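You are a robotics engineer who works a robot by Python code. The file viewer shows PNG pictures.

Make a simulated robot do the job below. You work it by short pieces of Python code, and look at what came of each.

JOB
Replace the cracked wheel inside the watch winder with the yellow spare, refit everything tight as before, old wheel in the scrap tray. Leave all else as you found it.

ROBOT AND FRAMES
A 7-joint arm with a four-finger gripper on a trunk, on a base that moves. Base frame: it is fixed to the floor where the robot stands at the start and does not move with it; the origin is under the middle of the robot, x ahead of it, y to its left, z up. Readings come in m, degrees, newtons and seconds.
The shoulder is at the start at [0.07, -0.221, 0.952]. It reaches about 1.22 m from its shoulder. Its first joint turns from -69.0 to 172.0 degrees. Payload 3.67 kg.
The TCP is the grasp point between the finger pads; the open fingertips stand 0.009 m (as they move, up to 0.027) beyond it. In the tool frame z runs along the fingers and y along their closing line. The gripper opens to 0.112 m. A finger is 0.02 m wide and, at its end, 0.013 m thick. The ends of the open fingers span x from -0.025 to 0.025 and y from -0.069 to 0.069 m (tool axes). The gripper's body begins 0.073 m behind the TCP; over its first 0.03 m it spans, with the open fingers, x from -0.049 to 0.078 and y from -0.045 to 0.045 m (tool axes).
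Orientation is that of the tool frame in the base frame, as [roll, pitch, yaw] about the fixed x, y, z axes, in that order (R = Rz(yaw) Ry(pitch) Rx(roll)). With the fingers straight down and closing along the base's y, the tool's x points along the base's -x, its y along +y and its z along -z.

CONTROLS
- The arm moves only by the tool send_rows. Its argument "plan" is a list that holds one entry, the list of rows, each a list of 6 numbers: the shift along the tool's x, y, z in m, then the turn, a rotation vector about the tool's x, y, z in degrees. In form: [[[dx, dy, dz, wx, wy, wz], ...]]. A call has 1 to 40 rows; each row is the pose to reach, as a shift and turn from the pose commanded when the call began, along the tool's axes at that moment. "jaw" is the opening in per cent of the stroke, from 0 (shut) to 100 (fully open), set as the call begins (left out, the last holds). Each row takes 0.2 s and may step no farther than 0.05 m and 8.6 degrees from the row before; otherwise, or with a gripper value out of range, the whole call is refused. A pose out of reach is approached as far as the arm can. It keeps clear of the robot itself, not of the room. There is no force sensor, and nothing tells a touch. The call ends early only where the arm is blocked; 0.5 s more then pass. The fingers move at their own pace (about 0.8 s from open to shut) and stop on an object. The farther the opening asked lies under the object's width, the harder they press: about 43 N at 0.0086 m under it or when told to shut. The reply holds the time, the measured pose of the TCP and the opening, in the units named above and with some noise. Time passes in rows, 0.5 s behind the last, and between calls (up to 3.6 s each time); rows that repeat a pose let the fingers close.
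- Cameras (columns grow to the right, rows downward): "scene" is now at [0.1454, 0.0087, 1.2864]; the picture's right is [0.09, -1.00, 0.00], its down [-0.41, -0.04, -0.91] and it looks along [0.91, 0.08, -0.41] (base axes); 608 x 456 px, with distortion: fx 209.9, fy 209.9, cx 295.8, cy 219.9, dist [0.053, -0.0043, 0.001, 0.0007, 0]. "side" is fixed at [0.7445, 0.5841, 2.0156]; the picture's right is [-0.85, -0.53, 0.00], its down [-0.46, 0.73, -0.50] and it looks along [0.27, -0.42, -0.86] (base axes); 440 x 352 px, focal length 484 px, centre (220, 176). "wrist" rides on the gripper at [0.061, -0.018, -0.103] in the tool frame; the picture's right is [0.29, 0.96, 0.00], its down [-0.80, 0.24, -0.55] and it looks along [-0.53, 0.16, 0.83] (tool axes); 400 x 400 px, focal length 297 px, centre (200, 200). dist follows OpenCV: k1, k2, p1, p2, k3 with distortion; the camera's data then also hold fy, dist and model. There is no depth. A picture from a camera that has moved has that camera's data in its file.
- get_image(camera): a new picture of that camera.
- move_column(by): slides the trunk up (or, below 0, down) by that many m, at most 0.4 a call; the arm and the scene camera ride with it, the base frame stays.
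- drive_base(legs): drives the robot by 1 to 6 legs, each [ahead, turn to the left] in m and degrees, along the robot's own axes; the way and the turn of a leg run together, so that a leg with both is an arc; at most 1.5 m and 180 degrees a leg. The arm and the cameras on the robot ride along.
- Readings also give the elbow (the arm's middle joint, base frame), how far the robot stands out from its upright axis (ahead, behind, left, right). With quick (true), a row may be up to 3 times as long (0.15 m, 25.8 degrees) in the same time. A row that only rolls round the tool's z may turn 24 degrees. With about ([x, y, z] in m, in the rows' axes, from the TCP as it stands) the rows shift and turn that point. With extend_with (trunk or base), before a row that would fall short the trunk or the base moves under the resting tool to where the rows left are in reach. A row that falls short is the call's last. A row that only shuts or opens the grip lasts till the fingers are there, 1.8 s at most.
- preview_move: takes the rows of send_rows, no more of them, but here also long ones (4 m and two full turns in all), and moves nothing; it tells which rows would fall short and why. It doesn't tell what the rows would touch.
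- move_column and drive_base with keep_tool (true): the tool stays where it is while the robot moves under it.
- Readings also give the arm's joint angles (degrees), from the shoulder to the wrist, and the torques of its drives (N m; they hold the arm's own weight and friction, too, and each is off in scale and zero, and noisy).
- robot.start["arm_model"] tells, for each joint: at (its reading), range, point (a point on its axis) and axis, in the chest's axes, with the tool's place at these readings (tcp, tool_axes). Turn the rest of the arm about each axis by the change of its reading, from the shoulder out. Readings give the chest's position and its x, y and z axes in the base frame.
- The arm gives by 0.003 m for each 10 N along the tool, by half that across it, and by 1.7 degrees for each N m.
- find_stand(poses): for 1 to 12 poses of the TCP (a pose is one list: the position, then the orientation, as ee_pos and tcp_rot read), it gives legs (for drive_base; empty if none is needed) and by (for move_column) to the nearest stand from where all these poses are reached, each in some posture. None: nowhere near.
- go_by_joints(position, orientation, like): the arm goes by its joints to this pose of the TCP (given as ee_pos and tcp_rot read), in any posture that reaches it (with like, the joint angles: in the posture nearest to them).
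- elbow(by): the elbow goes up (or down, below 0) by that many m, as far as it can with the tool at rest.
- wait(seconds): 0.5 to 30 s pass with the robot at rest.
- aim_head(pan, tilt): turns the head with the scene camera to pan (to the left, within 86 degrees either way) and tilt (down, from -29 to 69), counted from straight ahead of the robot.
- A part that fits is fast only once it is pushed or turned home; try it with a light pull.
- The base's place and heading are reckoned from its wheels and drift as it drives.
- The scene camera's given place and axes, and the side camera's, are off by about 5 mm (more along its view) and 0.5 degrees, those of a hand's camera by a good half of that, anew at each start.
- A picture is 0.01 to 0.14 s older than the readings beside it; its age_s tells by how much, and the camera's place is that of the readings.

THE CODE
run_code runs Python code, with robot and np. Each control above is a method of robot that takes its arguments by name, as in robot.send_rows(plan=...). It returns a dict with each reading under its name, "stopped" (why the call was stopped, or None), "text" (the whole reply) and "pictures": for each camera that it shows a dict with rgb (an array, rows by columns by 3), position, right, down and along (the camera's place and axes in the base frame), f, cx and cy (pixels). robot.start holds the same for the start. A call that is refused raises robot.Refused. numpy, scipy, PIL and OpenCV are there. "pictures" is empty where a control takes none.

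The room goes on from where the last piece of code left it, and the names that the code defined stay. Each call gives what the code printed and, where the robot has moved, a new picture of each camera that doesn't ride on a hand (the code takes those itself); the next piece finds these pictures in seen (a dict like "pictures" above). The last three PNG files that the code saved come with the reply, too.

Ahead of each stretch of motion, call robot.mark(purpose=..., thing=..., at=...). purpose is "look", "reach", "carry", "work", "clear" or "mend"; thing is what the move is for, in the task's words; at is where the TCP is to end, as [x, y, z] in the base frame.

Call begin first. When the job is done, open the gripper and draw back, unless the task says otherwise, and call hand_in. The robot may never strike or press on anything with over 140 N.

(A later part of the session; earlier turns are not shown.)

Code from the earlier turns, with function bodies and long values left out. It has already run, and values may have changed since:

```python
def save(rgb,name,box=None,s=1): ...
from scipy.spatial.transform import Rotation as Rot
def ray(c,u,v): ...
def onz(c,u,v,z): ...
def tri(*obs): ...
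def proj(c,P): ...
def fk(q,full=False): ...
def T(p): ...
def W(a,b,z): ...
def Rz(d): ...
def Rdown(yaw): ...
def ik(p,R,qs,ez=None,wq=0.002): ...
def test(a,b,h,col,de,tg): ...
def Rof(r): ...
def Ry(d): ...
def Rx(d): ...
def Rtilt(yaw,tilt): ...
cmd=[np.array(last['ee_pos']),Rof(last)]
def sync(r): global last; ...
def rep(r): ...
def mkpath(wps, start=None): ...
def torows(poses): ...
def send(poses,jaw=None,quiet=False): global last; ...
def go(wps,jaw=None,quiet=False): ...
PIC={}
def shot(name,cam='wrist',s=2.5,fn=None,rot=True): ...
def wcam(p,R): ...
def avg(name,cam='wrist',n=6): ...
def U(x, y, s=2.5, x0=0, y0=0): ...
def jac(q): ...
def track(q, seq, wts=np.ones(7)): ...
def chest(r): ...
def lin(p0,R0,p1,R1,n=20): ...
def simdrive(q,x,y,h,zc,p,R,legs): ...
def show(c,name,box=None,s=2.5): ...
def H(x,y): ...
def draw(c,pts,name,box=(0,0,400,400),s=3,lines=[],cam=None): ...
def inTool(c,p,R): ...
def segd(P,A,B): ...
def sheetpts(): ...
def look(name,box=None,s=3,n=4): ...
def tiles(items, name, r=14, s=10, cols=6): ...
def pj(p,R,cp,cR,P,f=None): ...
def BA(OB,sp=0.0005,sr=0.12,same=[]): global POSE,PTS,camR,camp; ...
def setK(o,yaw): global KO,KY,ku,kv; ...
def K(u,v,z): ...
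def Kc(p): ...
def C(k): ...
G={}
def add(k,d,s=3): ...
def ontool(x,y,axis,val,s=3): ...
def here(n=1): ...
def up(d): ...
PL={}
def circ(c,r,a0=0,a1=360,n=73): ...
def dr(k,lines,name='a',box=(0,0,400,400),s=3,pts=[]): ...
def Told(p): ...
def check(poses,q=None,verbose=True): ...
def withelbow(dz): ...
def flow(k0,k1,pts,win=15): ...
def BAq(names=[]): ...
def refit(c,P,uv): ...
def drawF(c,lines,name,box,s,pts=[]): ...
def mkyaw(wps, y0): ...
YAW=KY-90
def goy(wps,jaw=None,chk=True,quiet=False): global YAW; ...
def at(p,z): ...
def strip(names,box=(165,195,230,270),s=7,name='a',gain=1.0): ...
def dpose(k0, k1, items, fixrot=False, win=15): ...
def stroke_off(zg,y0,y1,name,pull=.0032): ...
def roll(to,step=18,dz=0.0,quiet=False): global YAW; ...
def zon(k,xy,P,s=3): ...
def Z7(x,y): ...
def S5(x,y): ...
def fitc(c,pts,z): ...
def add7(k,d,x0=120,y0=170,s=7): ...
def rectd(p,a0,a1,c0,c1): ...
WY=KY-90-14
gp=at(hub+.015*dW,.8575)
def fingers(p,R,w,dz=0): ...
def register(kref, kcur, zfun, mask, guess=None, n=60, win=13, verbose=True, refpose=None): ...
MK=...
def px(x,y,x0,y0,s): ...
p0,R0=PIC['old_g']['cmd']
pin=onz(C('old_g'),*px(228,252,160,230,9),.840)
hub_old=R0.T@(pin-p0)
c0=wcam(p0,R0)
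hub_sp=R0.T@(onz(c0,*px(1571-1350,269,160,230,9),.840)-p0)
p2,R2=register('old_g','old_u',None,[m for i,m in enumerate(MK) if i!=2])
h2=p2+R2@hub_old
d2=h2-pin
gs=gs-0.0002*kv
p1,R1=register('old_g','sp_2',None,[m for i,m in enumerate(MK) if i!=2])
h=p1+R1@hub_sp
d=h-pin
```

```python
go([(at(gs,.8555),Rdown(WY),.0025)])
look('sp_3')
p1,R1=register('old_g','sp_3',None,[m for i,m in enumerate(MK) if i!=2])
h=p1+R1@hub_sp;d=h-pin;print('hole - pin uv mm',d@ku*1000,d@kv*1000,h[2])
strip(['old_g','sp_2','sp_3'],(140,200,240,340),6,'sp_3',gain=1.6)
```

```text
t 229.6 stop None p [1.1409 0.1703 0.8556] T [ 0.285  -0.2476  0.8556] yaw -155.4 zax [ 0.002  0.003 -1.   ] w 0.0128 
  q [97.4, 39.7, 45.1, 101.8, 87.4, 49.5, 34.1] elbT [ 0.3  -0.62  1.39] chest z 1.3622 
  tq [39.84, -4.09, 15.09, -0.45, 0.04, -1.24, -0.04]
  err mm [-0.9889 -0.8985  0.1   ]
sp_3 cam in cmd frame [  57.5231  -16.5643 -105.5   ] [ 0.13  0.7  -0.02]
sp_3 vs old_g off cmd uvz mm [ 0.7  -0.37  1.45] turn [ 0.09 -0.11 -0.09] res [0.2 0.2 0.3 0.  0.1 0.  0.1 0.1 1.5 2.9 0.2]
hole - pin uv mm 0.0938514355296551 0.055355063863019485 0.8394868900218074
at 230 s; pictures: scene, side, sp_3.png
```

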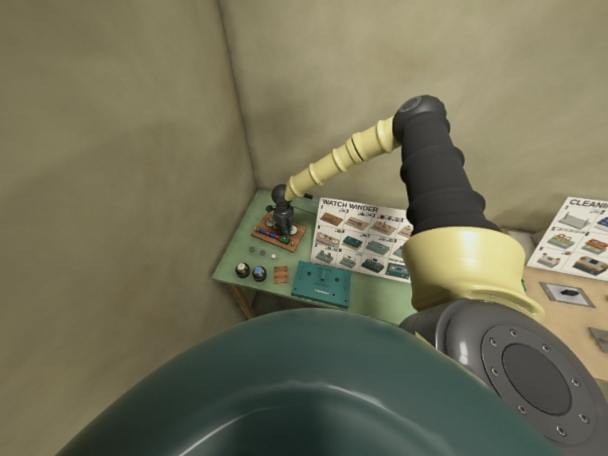

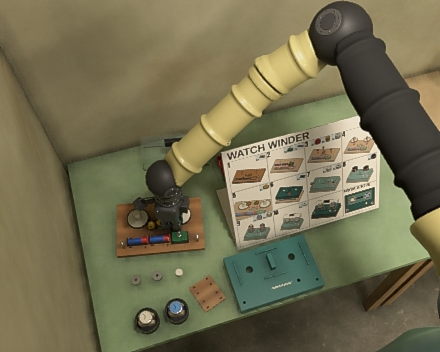

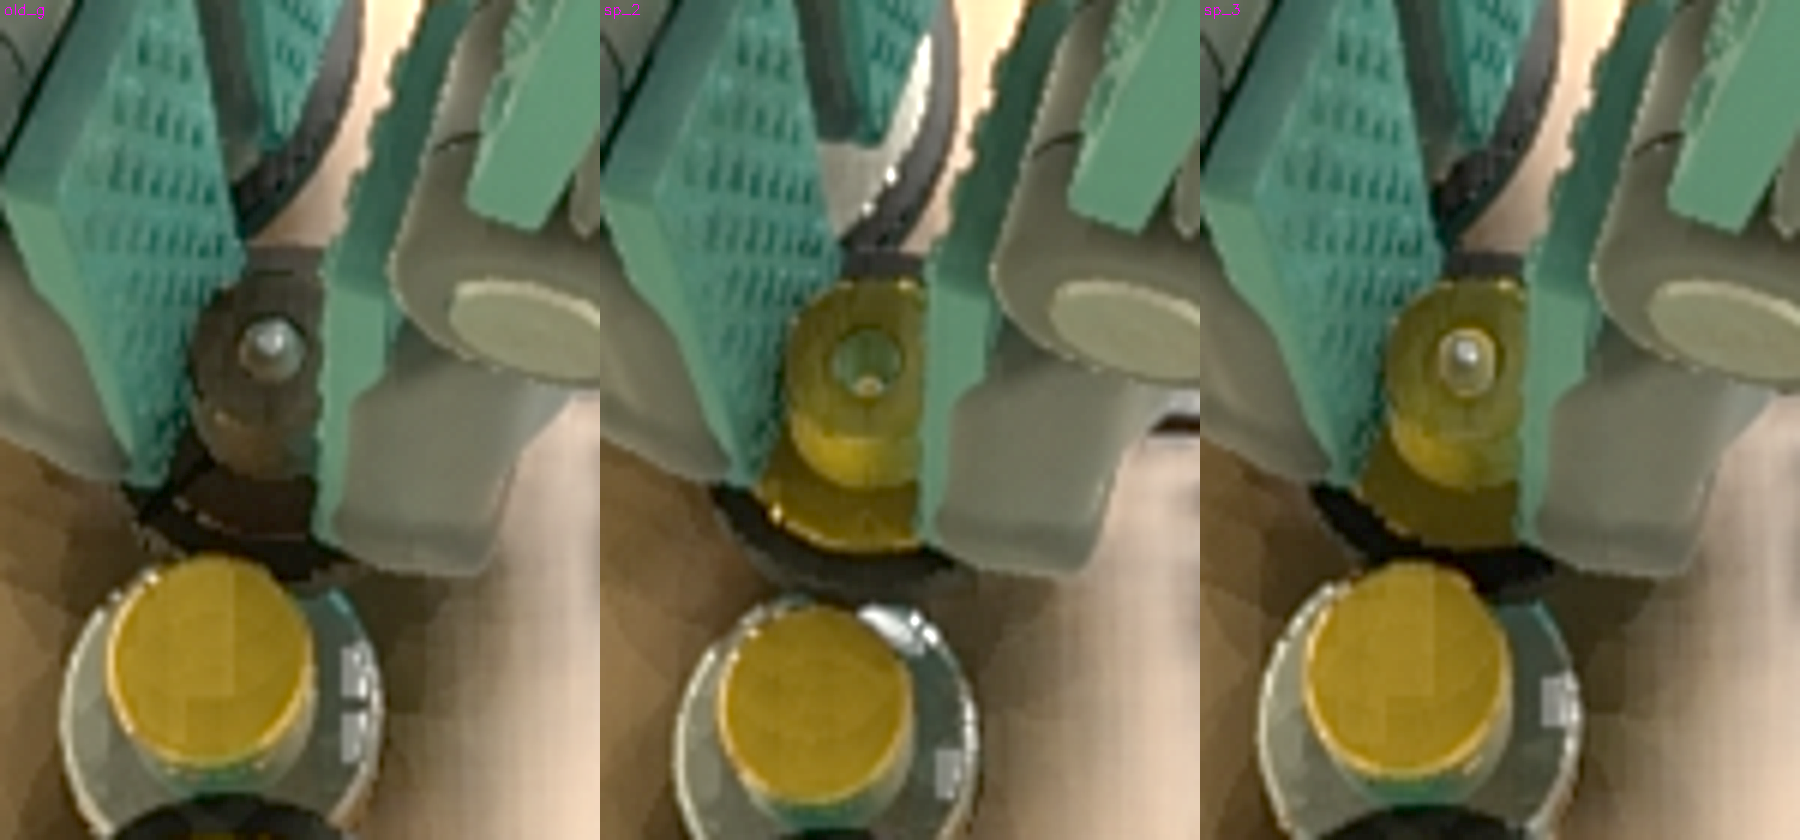

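```python
go([(at(gs,.8535),Rdown(WY),.002)])
look('sp_4');p1,R1=register('old_g','sp_4',None,[m for i,m in enumerate(MK) if i!=2]);print('hub z',(p1+R1@hub_sp)[2])
go([(at(gs,.8587),Rdown(WY),.003)])
look('sp_5');p1,R1=register('old_g','sp_5',None,[m for i,m in enumerate(MK) if i!=2]);print('hub z',(p1+R1@hub_sp)[2])
strip(['sp_3','sp_4','sp_5'],(140,200,240,340),6,'sp_5',gain=1.6)
```

```text
t 230.0 stop None p [1.1409 0.1703 0.8556] T [ 0.285  -0.2476  0.8556] yaw -155.4 zax [ 0.005  0.002 -1.   ] w 0.0128 
  q [97.4, 39.7, 45.1, 101.8, 87.3, 49.4, 34.2] elbT [ 0.3  -0.62  1.39] chest z 1.363 
  tq [37.42, -4.66, 13.44, 0.07, 0.06, -1.53, -0.05]
  err mm [-0.9889 -0.8985  2.1   ]
sp_4 cam in cmd frame [  57.2996  -16.5566 -107.6   ] [ 0.09  0.8  -0.  ]
sp_4 vs old_g off cmd uvz mm [ 0.68 -0.41  3.32] turn [ 0.16 -0.19 -0.09] res [ 0.3  0.3  0.3  0.1  0.1  0.1  0.1  0.1 10.6  2.9  0.3]
hub z 0.8393842254149214
t 230.6 stop None p [1.141  0.1703 0.8557] T [ 0.2851 -0.2476  0.8557] yaw -155.4 zax [-0.001  0.002 -1.   ] w 0.0128 
  q [97.2, 39.9, 45.6, 101.8, 87.3, 49.9, 34.1] elbT [ 0.3  -0.62  1.39] chest z 1.3624 
  tq [44.09, -3.25, 17.75, -0.05, 0.17, -0.94, -0.12]
  err mm [-0.8889 -0.8985 -3.    ]
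sp_5 cam in cmd frame [  57.4399  -16.3825 -102.9   ] [ 0.17  0.54 -0.04]
sp_5 vs old_g off cmd uvz mm [ 0.72 -0.34 -1.64] turn [ 0.07 -0.07 -0.05] res [0.2 0.1 0.1 0.  0.2 0.1 0.1 0.  0.6 3.8 0.3]
hub z 0.8395855370185493
at 231 s; pictures: scene, side, sp_4.png, sp_5.png
```

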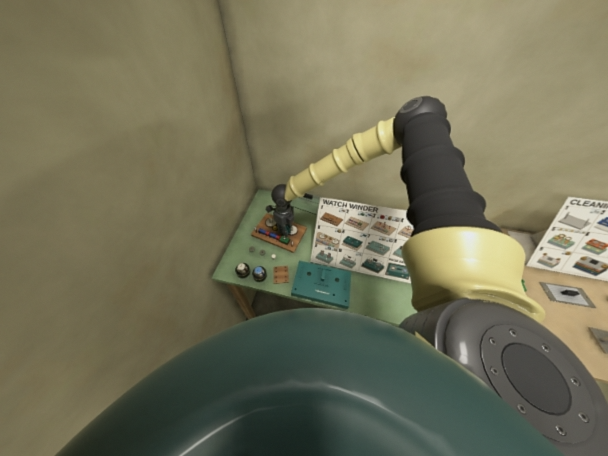

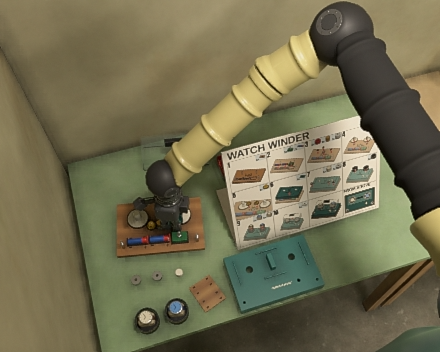

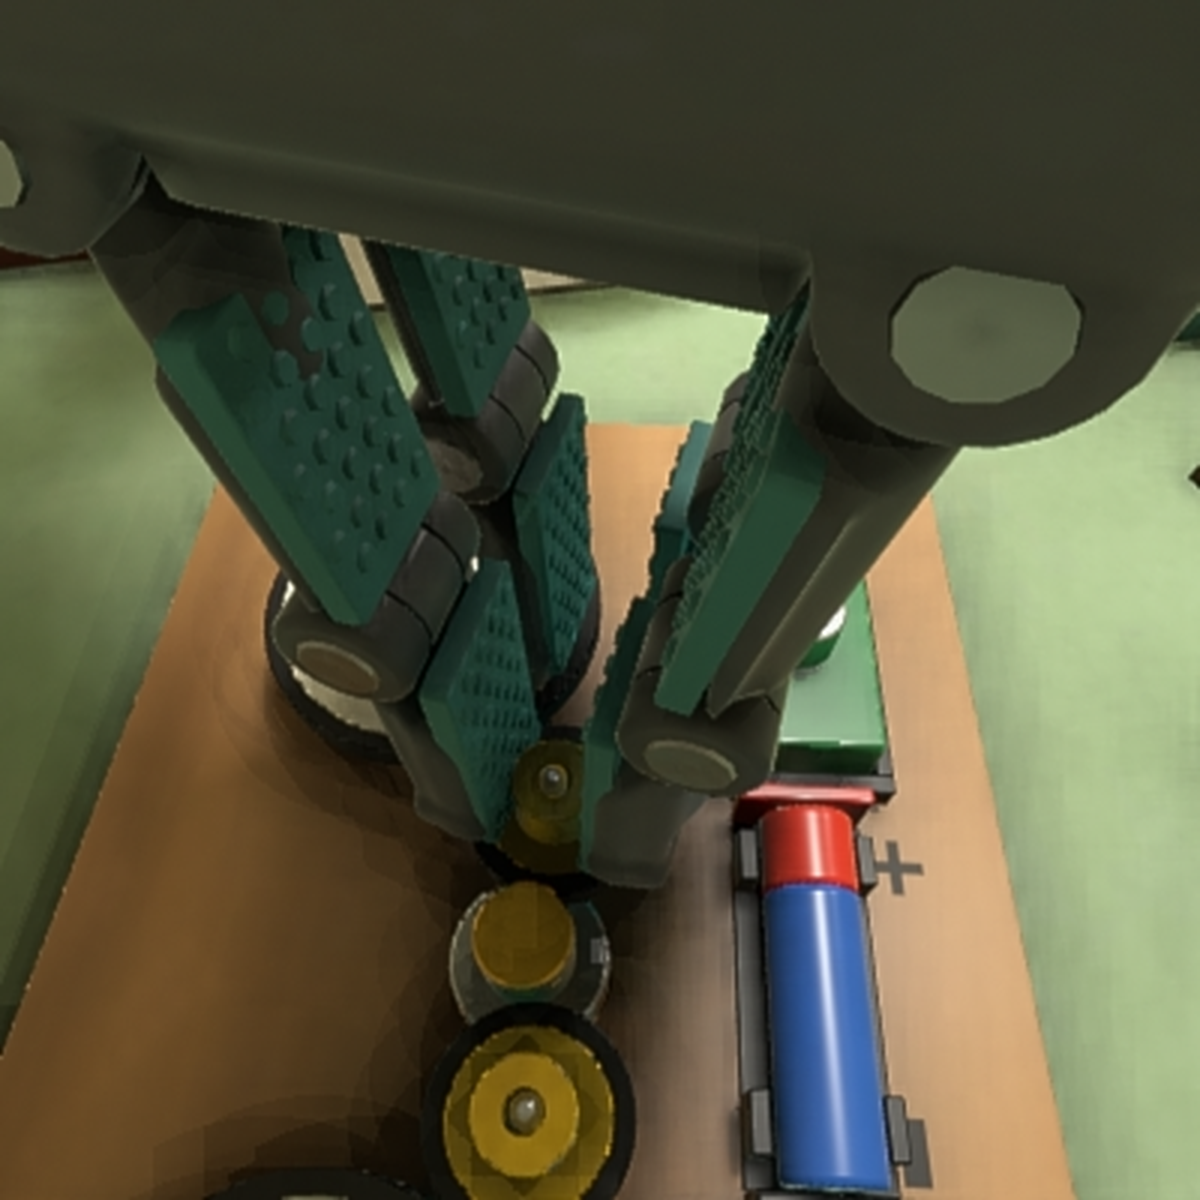

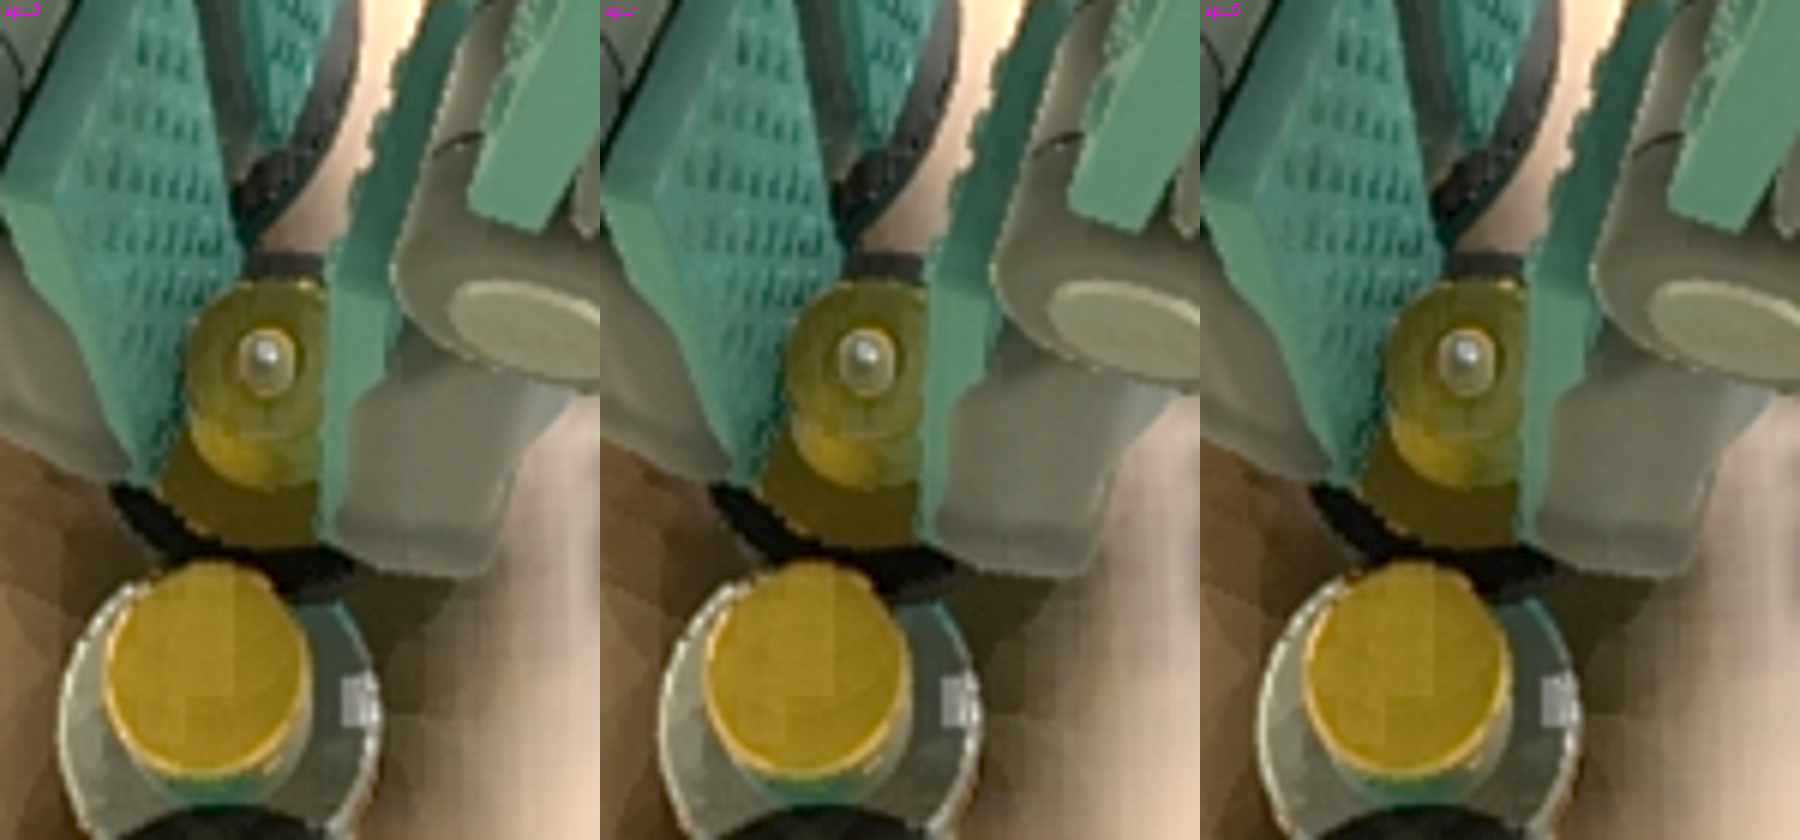

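```python
robot.mark(purpose='clear',thing='yellow spare wheel',at=list(map(float,at(gs,.93))))
send([(at(gs,.857),Rdown(WY))],quiet=True)
send(here(1),jaw=16,quiet=True)
go([(at(gs,.89),Rdown(WY),.012),(at(gs,.925),Rdown(WY),.025)])
look('sp_6')
print(PL['cover'],G['cover'])
```

```text
t 233.6 stop None p [1.1408 0.1695 0.9244] T [ 0.2854 -0.2483  0.9244] yaw -155.4 zax [-0.001  0.002 -1.   ] w 0.0181 
  q [103.0, 42.1, 46.3, 105.7, 90.6, 53.8, 33.0] elbT [ 0.3  -0.64  1.43] chest z 1.3626 
  tq [40.41, -3.82, 16.43, 0.25, 0.34, -0.28, 0.03]
  err mm [-1.0889 -1.6985 -0.6   ]
sp_6 cam in cmd frame [  57.2657  -16.2422 -103.7   ] [ 0.26  0.7  -0.02]
(array([0.8654, 0.1211, 0.86  ]), np.float64(-39.85318526312575)) (array([1.1887, 0.1705, 0.8765]), np.float64(-51.40647477840622))
at 234 s; pictures: scene, side, sp_6.png
```

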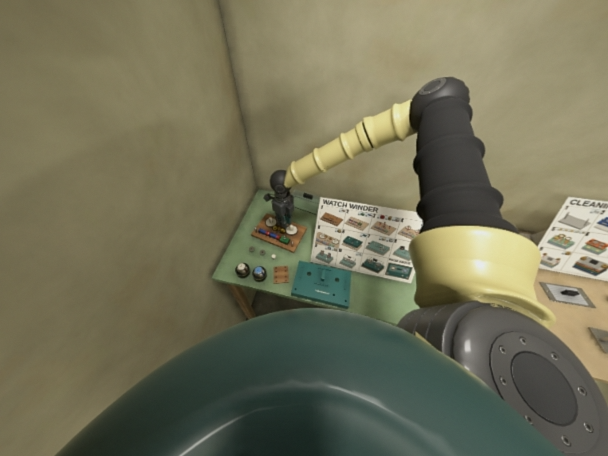

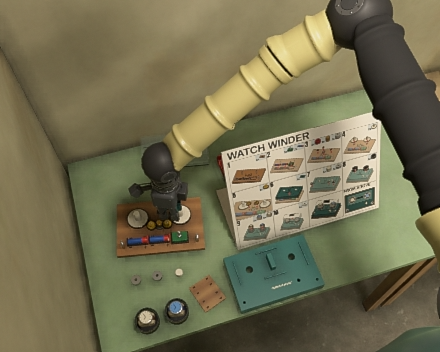

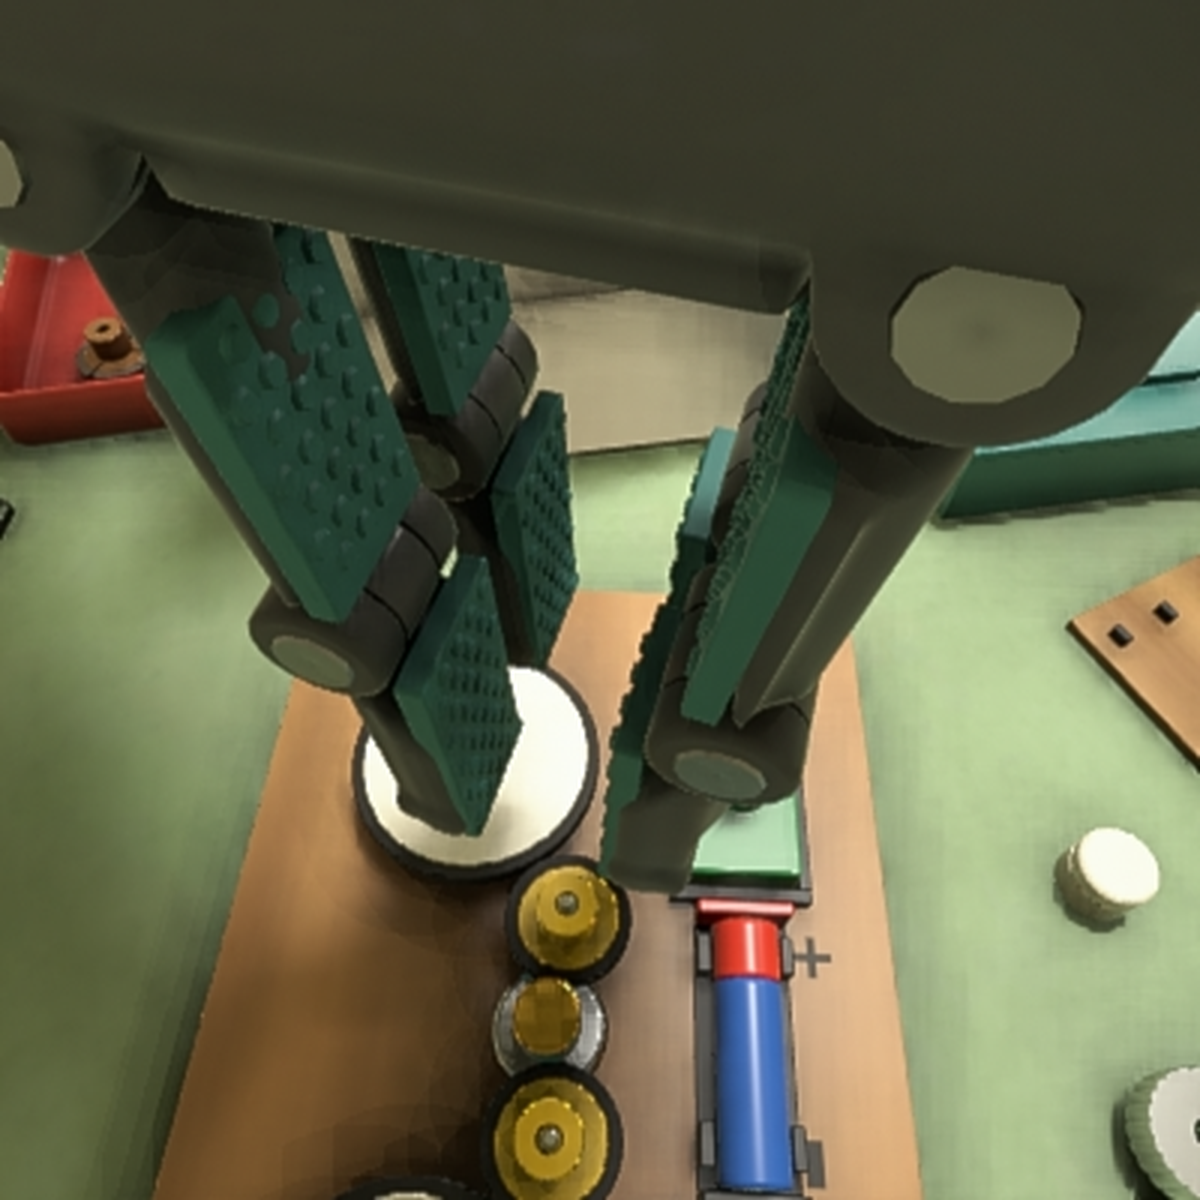

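```python
a=avg('s7','side');b=PIC['s6']
d=np.abs(a['rgb'].astype(int)-b['rgb'].astype(int)).sum(2)
save(np.hstack([b['rgb'][130:345,100:340],a['rgb'][130:345,100:340]]),'s7.png',None,3.5)
pc,yc=PL['cover'];ty=Rdown(yc)[:,1]
tgt=pc+0.002*ty
robot.mark(purpose='reach',thing='cover',at=list(map(float,tgt)))
wps=[(W(.105,-.26,.935),-90,.04,.06),(at(tgt,.925),yc,.04,.025),(at(tgt,.895),yc,.02)]
ps=mkyaw(wps,YAW);check(ps)
print([ (T(p).round(3),) for p,R in ps])
```

```text
rows 17 q end [113.  53.  21. 137.  58.  47. -54.] margin [ 53.  61. 101.   6.  74.  61. 117.] sheet clear upper/fore/hand [0.209 0.109 0.044] elbow z min 1.43
[(array([ 0.274, -0.247,  0.926]),), (array([ 0.252, -0.249,  0.927]),), (array([ 0.231, -0.25 ,  0.928]),), (array([ 0.209, -0.252,  0.929]),), (array([ 0.187, -0.254,  0.93 ]),), (array([ 0.165, -0.255,  0.932]),), (array([ 0.145, -0.259,  0.933]),), (array([ 0.13 , -0.266,  0.933]),), (array([ 0.117, -0.278,  0.933]),), (array([ 0.107, -0.3  ,  0.933]),), (array([ 0.105, -0.33 ,  0.931]),), (array([ 0.105, -0.362,  0.93 ]),), (array([ 0.105, -0.393,  0.928]),), (array([ 0.105, -0.425,  0.927]),), (array([ 0.105, -0.454,  0.923]),), (array([ 0.105, -0.46 ,  0.905]),), (array([ 0.105, -0.46 ,  0.895]),)]
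at 234 s; pictures: s7.png
```

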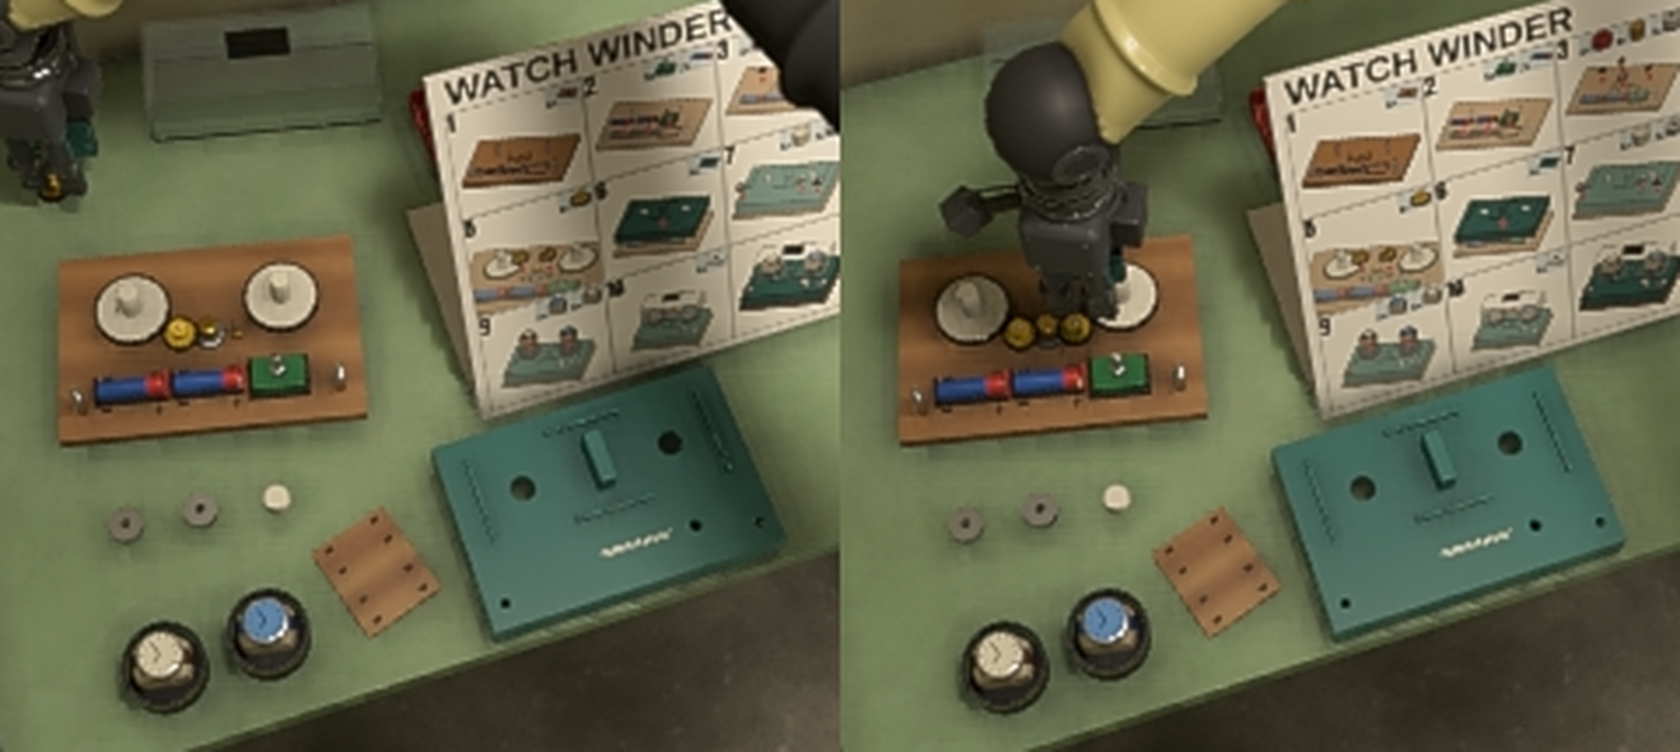

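```python
wps=[(W(.105,-.26,.935),-90,.04,.06),(at(tgt,.925),yc,.04,.025),(tgt,yc,.02)]
goy(wps,jaw=23)
look('cov2_0')
strip(['cov_p','cov_r','cov2_0'],(60,100,340,400),2,'cov2_0')
```

```text
rows 19 q end [108.  52.  22. 134.  55.  46. -52.] margin [ 54.  61. 101.   6.  74.  61. 117.] sheet clear upper/fore/hand [0.189 0.109 0.028] elbow z min 1.43
t 237.8 stop None p [0.8661 0.1214 0.8592] T [ 0.1054 -0.4613  0.8592] yaw -39.9 zax [ 0.001 -0.001 -1.   ] w 0.0261 
  q [107.9, 51.7, 22.3, 134.6, 54.3, 46.0, -51.3] elbT [ 0.28 -0.74  1.43] chest z 1.3603 
  tq [29.01, -6.14, 8.57, 5.3, 0.37, -0.38, 0.07]
  err mm [-0.5487 -1.2115 -0.8   ]
cov2_0 cam in cmd frame [  63.1086  -21.6923 -102.8   ] [0.08 0.35 0.14]
at 238 s; pictures: scene, side, cov2_0.png
```

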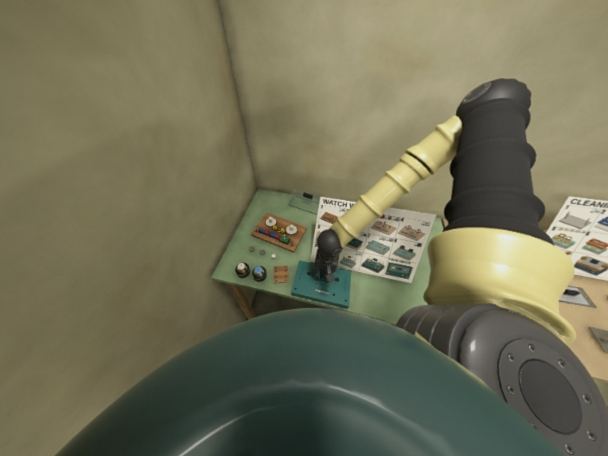

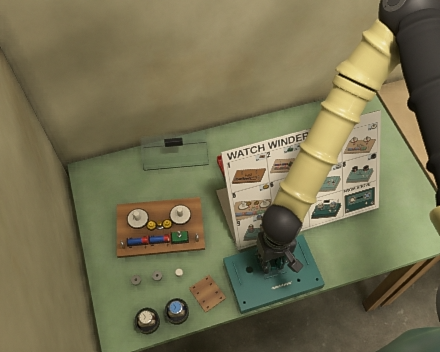

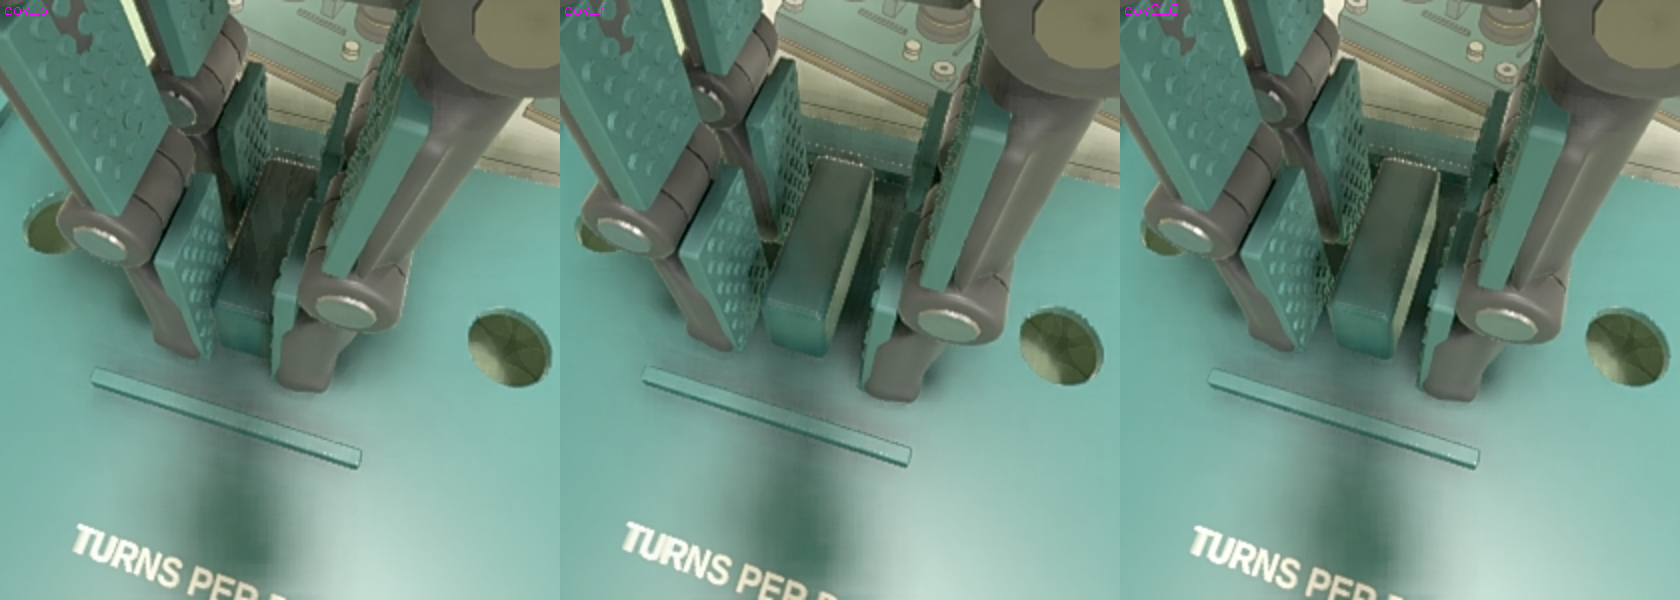

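```python
send(here(1),jaw=0)
look('cov2_g')
MC=[(228,865,.851),(625,985,.851),(850,822,.848),(300,1110,.848),(480,1160,.848),(540,540,.8705),(470,765,.8705)]
strip(['cov_g','cov_p','cov2_g'],(60,100,340,400),2,'cov2_g')
for k in ['cov_g','cov_p','cov_h']:
    pts=[(112,289),(240,329),(315,274),(104,370),(140,385),(170,258),(205,180)]
    print(k,(flow(k,'cov2_g',pts)-np.array(pts)).round(2).tolist())
```

```text
t 238.3 stop None p [0.8651 0.122  0.8596] T [ 0.1042 -0.4615  0.8596] yaw -39.9 zax [ 0.  0. -1.] w 0.0139 
  q [108.0, 51.8, 22.2, 134.5, 54.4, 45.9, -51.5] elbT [ 0.28 -0.74  1.43] chest z 1.3602 
  tq [27.29, -6.43, 9.75, 6.34, 0.09, -0.67, 0.04]
  err mm [-1.5487 -0.6115 -0.4   ]
cov2_g cam in cmd frame [  61.2128  -22.715  -103.9   ] [-0.01  0.38  0.07]
cov_g [[38.4, -108.5], [-32.76, 85.25], [94.97, -189.45], [-7.47, -0.85], [78.84, -7.28], [-4.15, -119.02], [0.82, 1.07]]
cov_p [[-1.21, 1.21], [-0.33, 1.44], [0.12, 0.95], [-0.9, 1.85], [-0.73, 1.95], [-0.56, 0.9], [1.07, 1.1]]
cov_h [[33.93, -119.35], [-0.69, 1.16], [13.64, 1.38], [-7.48, -0.81], [77.66, -0.12], [-25.01, -4.57], [0.89, 1.08]]
at 238 s; pictures: scene, side, cov2_g.png
```

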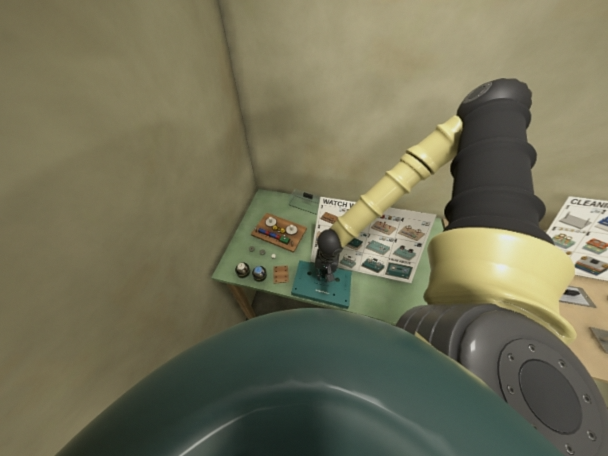

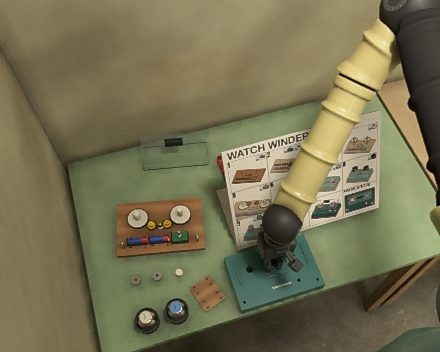

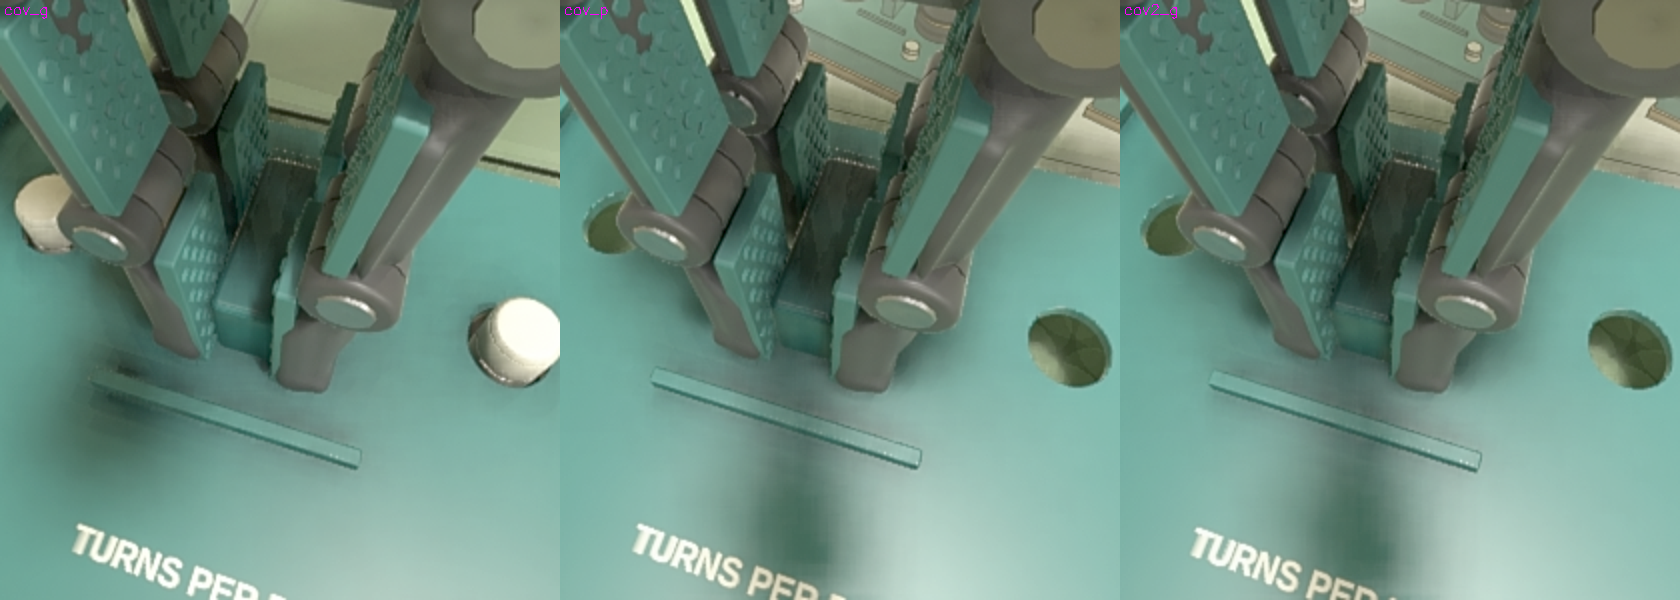

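```python
gc=G['cover'][0]+0.0006*ku
robot.mark(purpose='carry',thing='cover',at=list(map(float,gc)))
wps=[(at(tgt,.9465),yc,.025,.03),(W(.105,-.225,.9465),yc,.04,.06),(at(gc,.9465),KY,.035)]
goy(wps)
look('cov2_h')
strip(['cov_h','cov2_h'],(0,100,400,400),2.4,'cov2_h')
print(PIC['cov_h']['cmd'][0],cmd[0])
```

```text
rows 16 q end [108.  36.  40.  99. 101.  50. -78.] margin [ 50.  54. 107.   5.  63.  65.  94.] sheet clear upper/fore/hand [0.199 0.145 0.034] elbow z min 1.44
t 242.0 stop None p [1.1857 0.1707 0.9441] T [ 0.3191 -0.2186  0.9441] yaw -51.2 zax [ 0.002 -0.003 -1.   ] w 0.0139 
  q [107.9, 36.1, 40.4, 99.8, 100.3, 50.3, -77.2] elbT [ 0.3  -0.59  1.47] chest z 1.362 
  tq [45.79, -4.35, 16.15, -2.9, 0.19, -0.49, 0.0]
  err mm [-3.3549  0.7162 -2.4   ]
cov2_h cam in cmd frame [  61.8667  -21.7032 -102.4   ] [ 0.13  0.28 -0.08]
Traceback (most recent call last):
  File "code98", line 6, in <module>
    strip(['cov_h','cov2_h'],(0,100,400,400),2.4,'cov2_h')
    ~~~~~^^^^^^^^^^^^^^^^^^^^^^^^^^^^^^^^^^^^^^^^^^^^^^^^^
  File "code51", line 20, in strip
    im=Image.fromarray(np.ascontiguousarray(PIC[k]['rgb'][::-1,::-1])).crop(box);im=np.array(im.resize((im.width*s,im.height*s),Image.BICUBIC)).astype(float)
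                                                                                             ~~~~~~~~~^^^^^^^^^^^^^^^^^^^^^^^^^^^^^^^^^^^^^^^^
TypeError: 'float' object cannot be interpreted as an integer
at 242 s; pictures: scene, side, cov2_h.png
```

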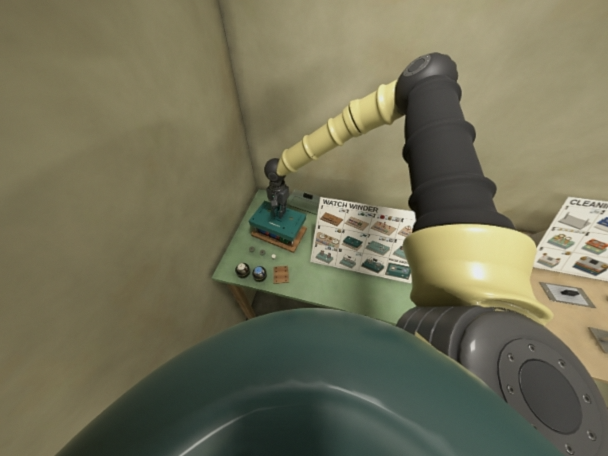

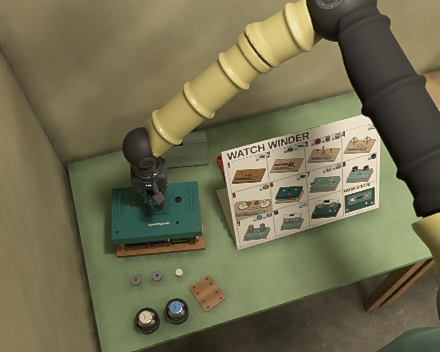

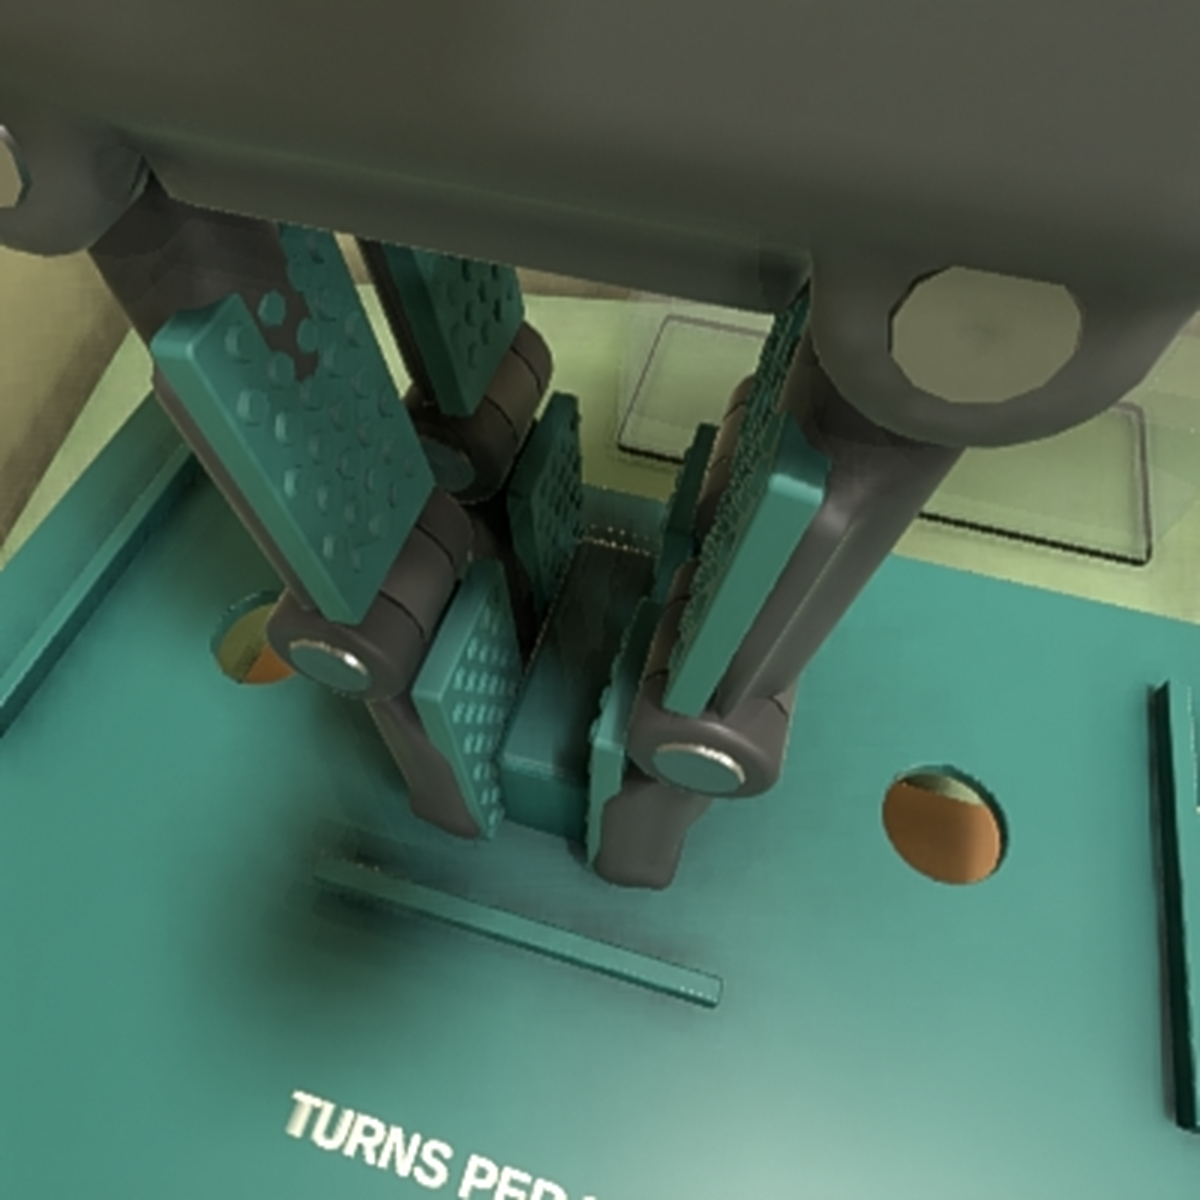

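```python
strip(['cov_h','cov2_h'],(0,80,400,400),2,'a')
strip(['cov_g','cov_l','cov_u'],(270,220,360,310),6,'b')
for k in ['cov_0','cov_g','cov_l','cov_u','cov_h','cov2_h']:
    c=PIC[k];d=c['tcp'][0]-c['cmd'][0];print(k,Kc(c['cmd'][0]).round(4),'meas-cmd uvz',(np.array([d@ku,d@kv,d[2]])*1000).round(2),np.degrees(Rot.from_matrix(c['tcp'][1]@c['cmd'][1].T).as_rotvec()).round(2))
```

```text
cov_0 [ 0.0012 -0.0003  0.8765] meas-cmd uvz [ 0.85 -1.8  -1.39] [ 0.3   0.52 -0.06]
cov_g [ 0.0012 -0.0003  0.8765] meas-cmd uvz [ 1.63 -0.43 -1.79] [ 0.25  0.65 -0.23]
cov_l [ 0.0012 -0.0003  0.8845] meas-cmd uvz [ 0.88 -1.22 -2.41] [ 0.32  0.53 -0.07]
cov_u [ 0.0012 -0.0003  0.8945] meas-cmd uvz [ 0.43 -0.98 -1.4 ] [ 0.29  0.54 -0.02]
cov_h [ 0.0012 -0.0003  0.9465] meas-cmd uvz [ 1.94 -0.31 -2.57] [ 0.22  0.55 -0.04]
cov2_h [ 0.0018 -0.0003  0.9465] meas-cmd uvz [ 0.57 -1.06 -2.03] [0.14 0.28 0.08]
at 242 s; pictures: a.png, b.png
```

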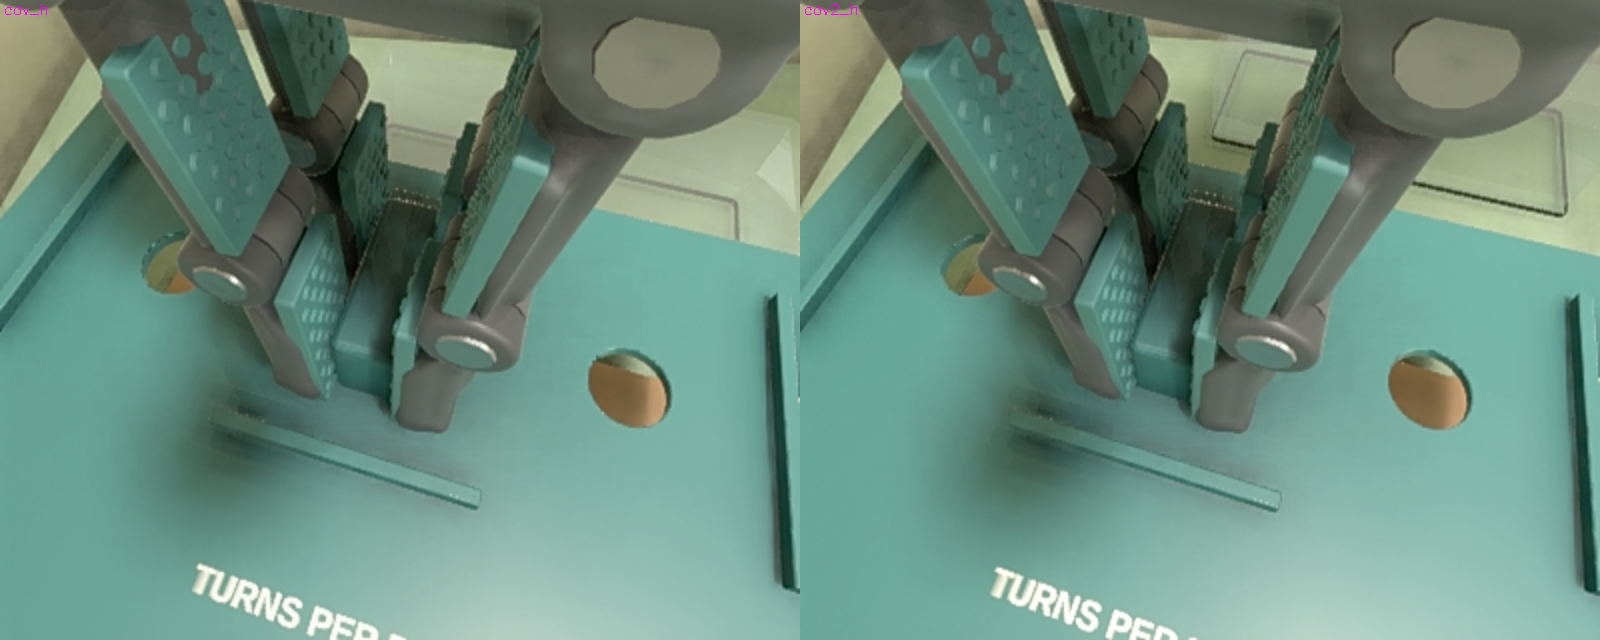

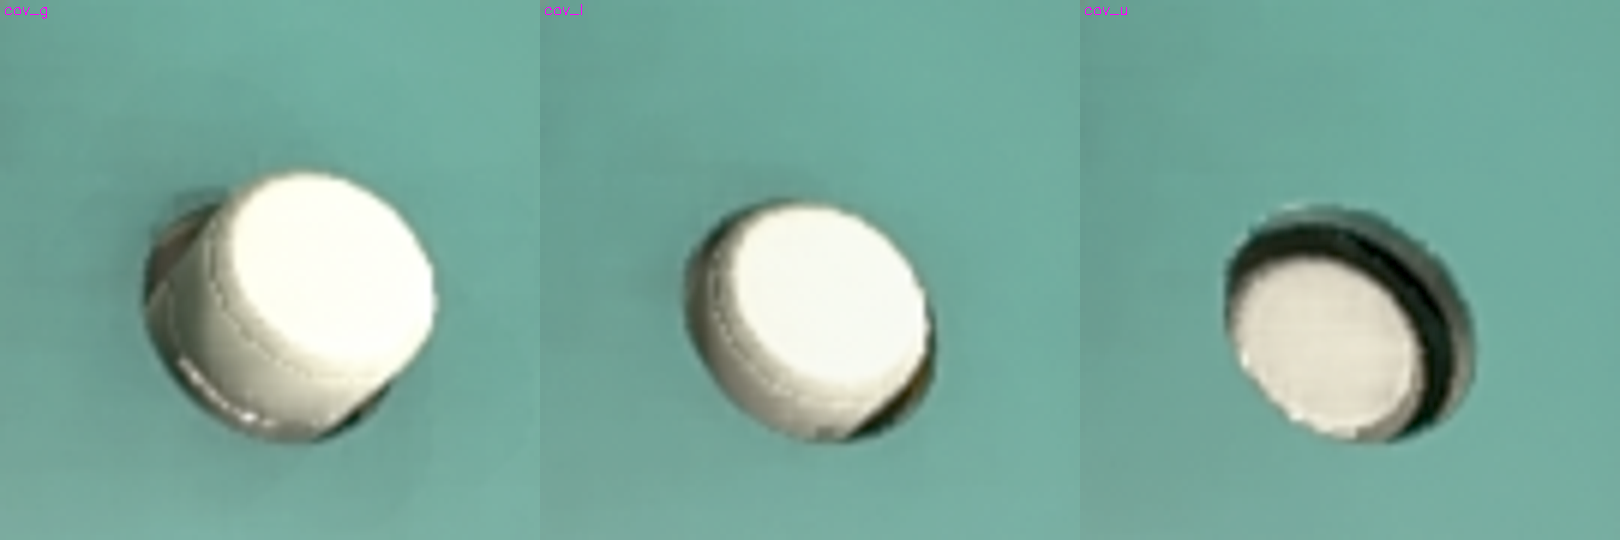

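```python
gc=gc+0.0003*ku
go([(at(gc,.8955),Rdown(KY),.012)])
look('cov2_u')
strip(['cov_u','cov2_u'],(270,220,360,310),6,'a');strip(['cov_u','cov2_u'],(50,170,140,260),6,'b')
for k in ['cov2_u']:
    c=PIC[k];d=c['tcp'][0]-c['cmd'][0];print(k,Kc(c['cmd'][0]).round(4),'meas-cmd uvz',(np.array([d@ku,d@kv,d[2]])*1000).round(2),np.degrees(Rot.from_matrix(c['tcp'][1]@c['cmd'][1].T).as_rotvec()).round(2))
```

```text
t 243.7 stop None p [1.188  0.1685 0.8935] T [ 0.3223 -0.2188  0.8935] yaw -51.2 zax [ 0.001 -0.004 -1.   ] w 0.0139 
  q [103.6, 34.6, 39.8, 97.0, 98.4, 47.3, -76.7] elbT [ 0.3  -0.57  1.44] chest z 1.362 
  tq [46.33, -2.53, 15.78, -2.71, 0.34, -0.4, -0.05]
  err mm [-1.242  -1.2493 -2.    ]
cov2_u cam in cmd frame [  61.9021  -20.8908 -102.    ] [ 0.12  0.3  -0.12]
cov2_u [ 0.0021 -0.0003  0.8955] meas-cmd uvz [ 0.49 -0.18 -2.45] [0.16 0.28 0.12]
at 244 s; pictures: scene, side, cov2_u.png, a.png, b.png
```

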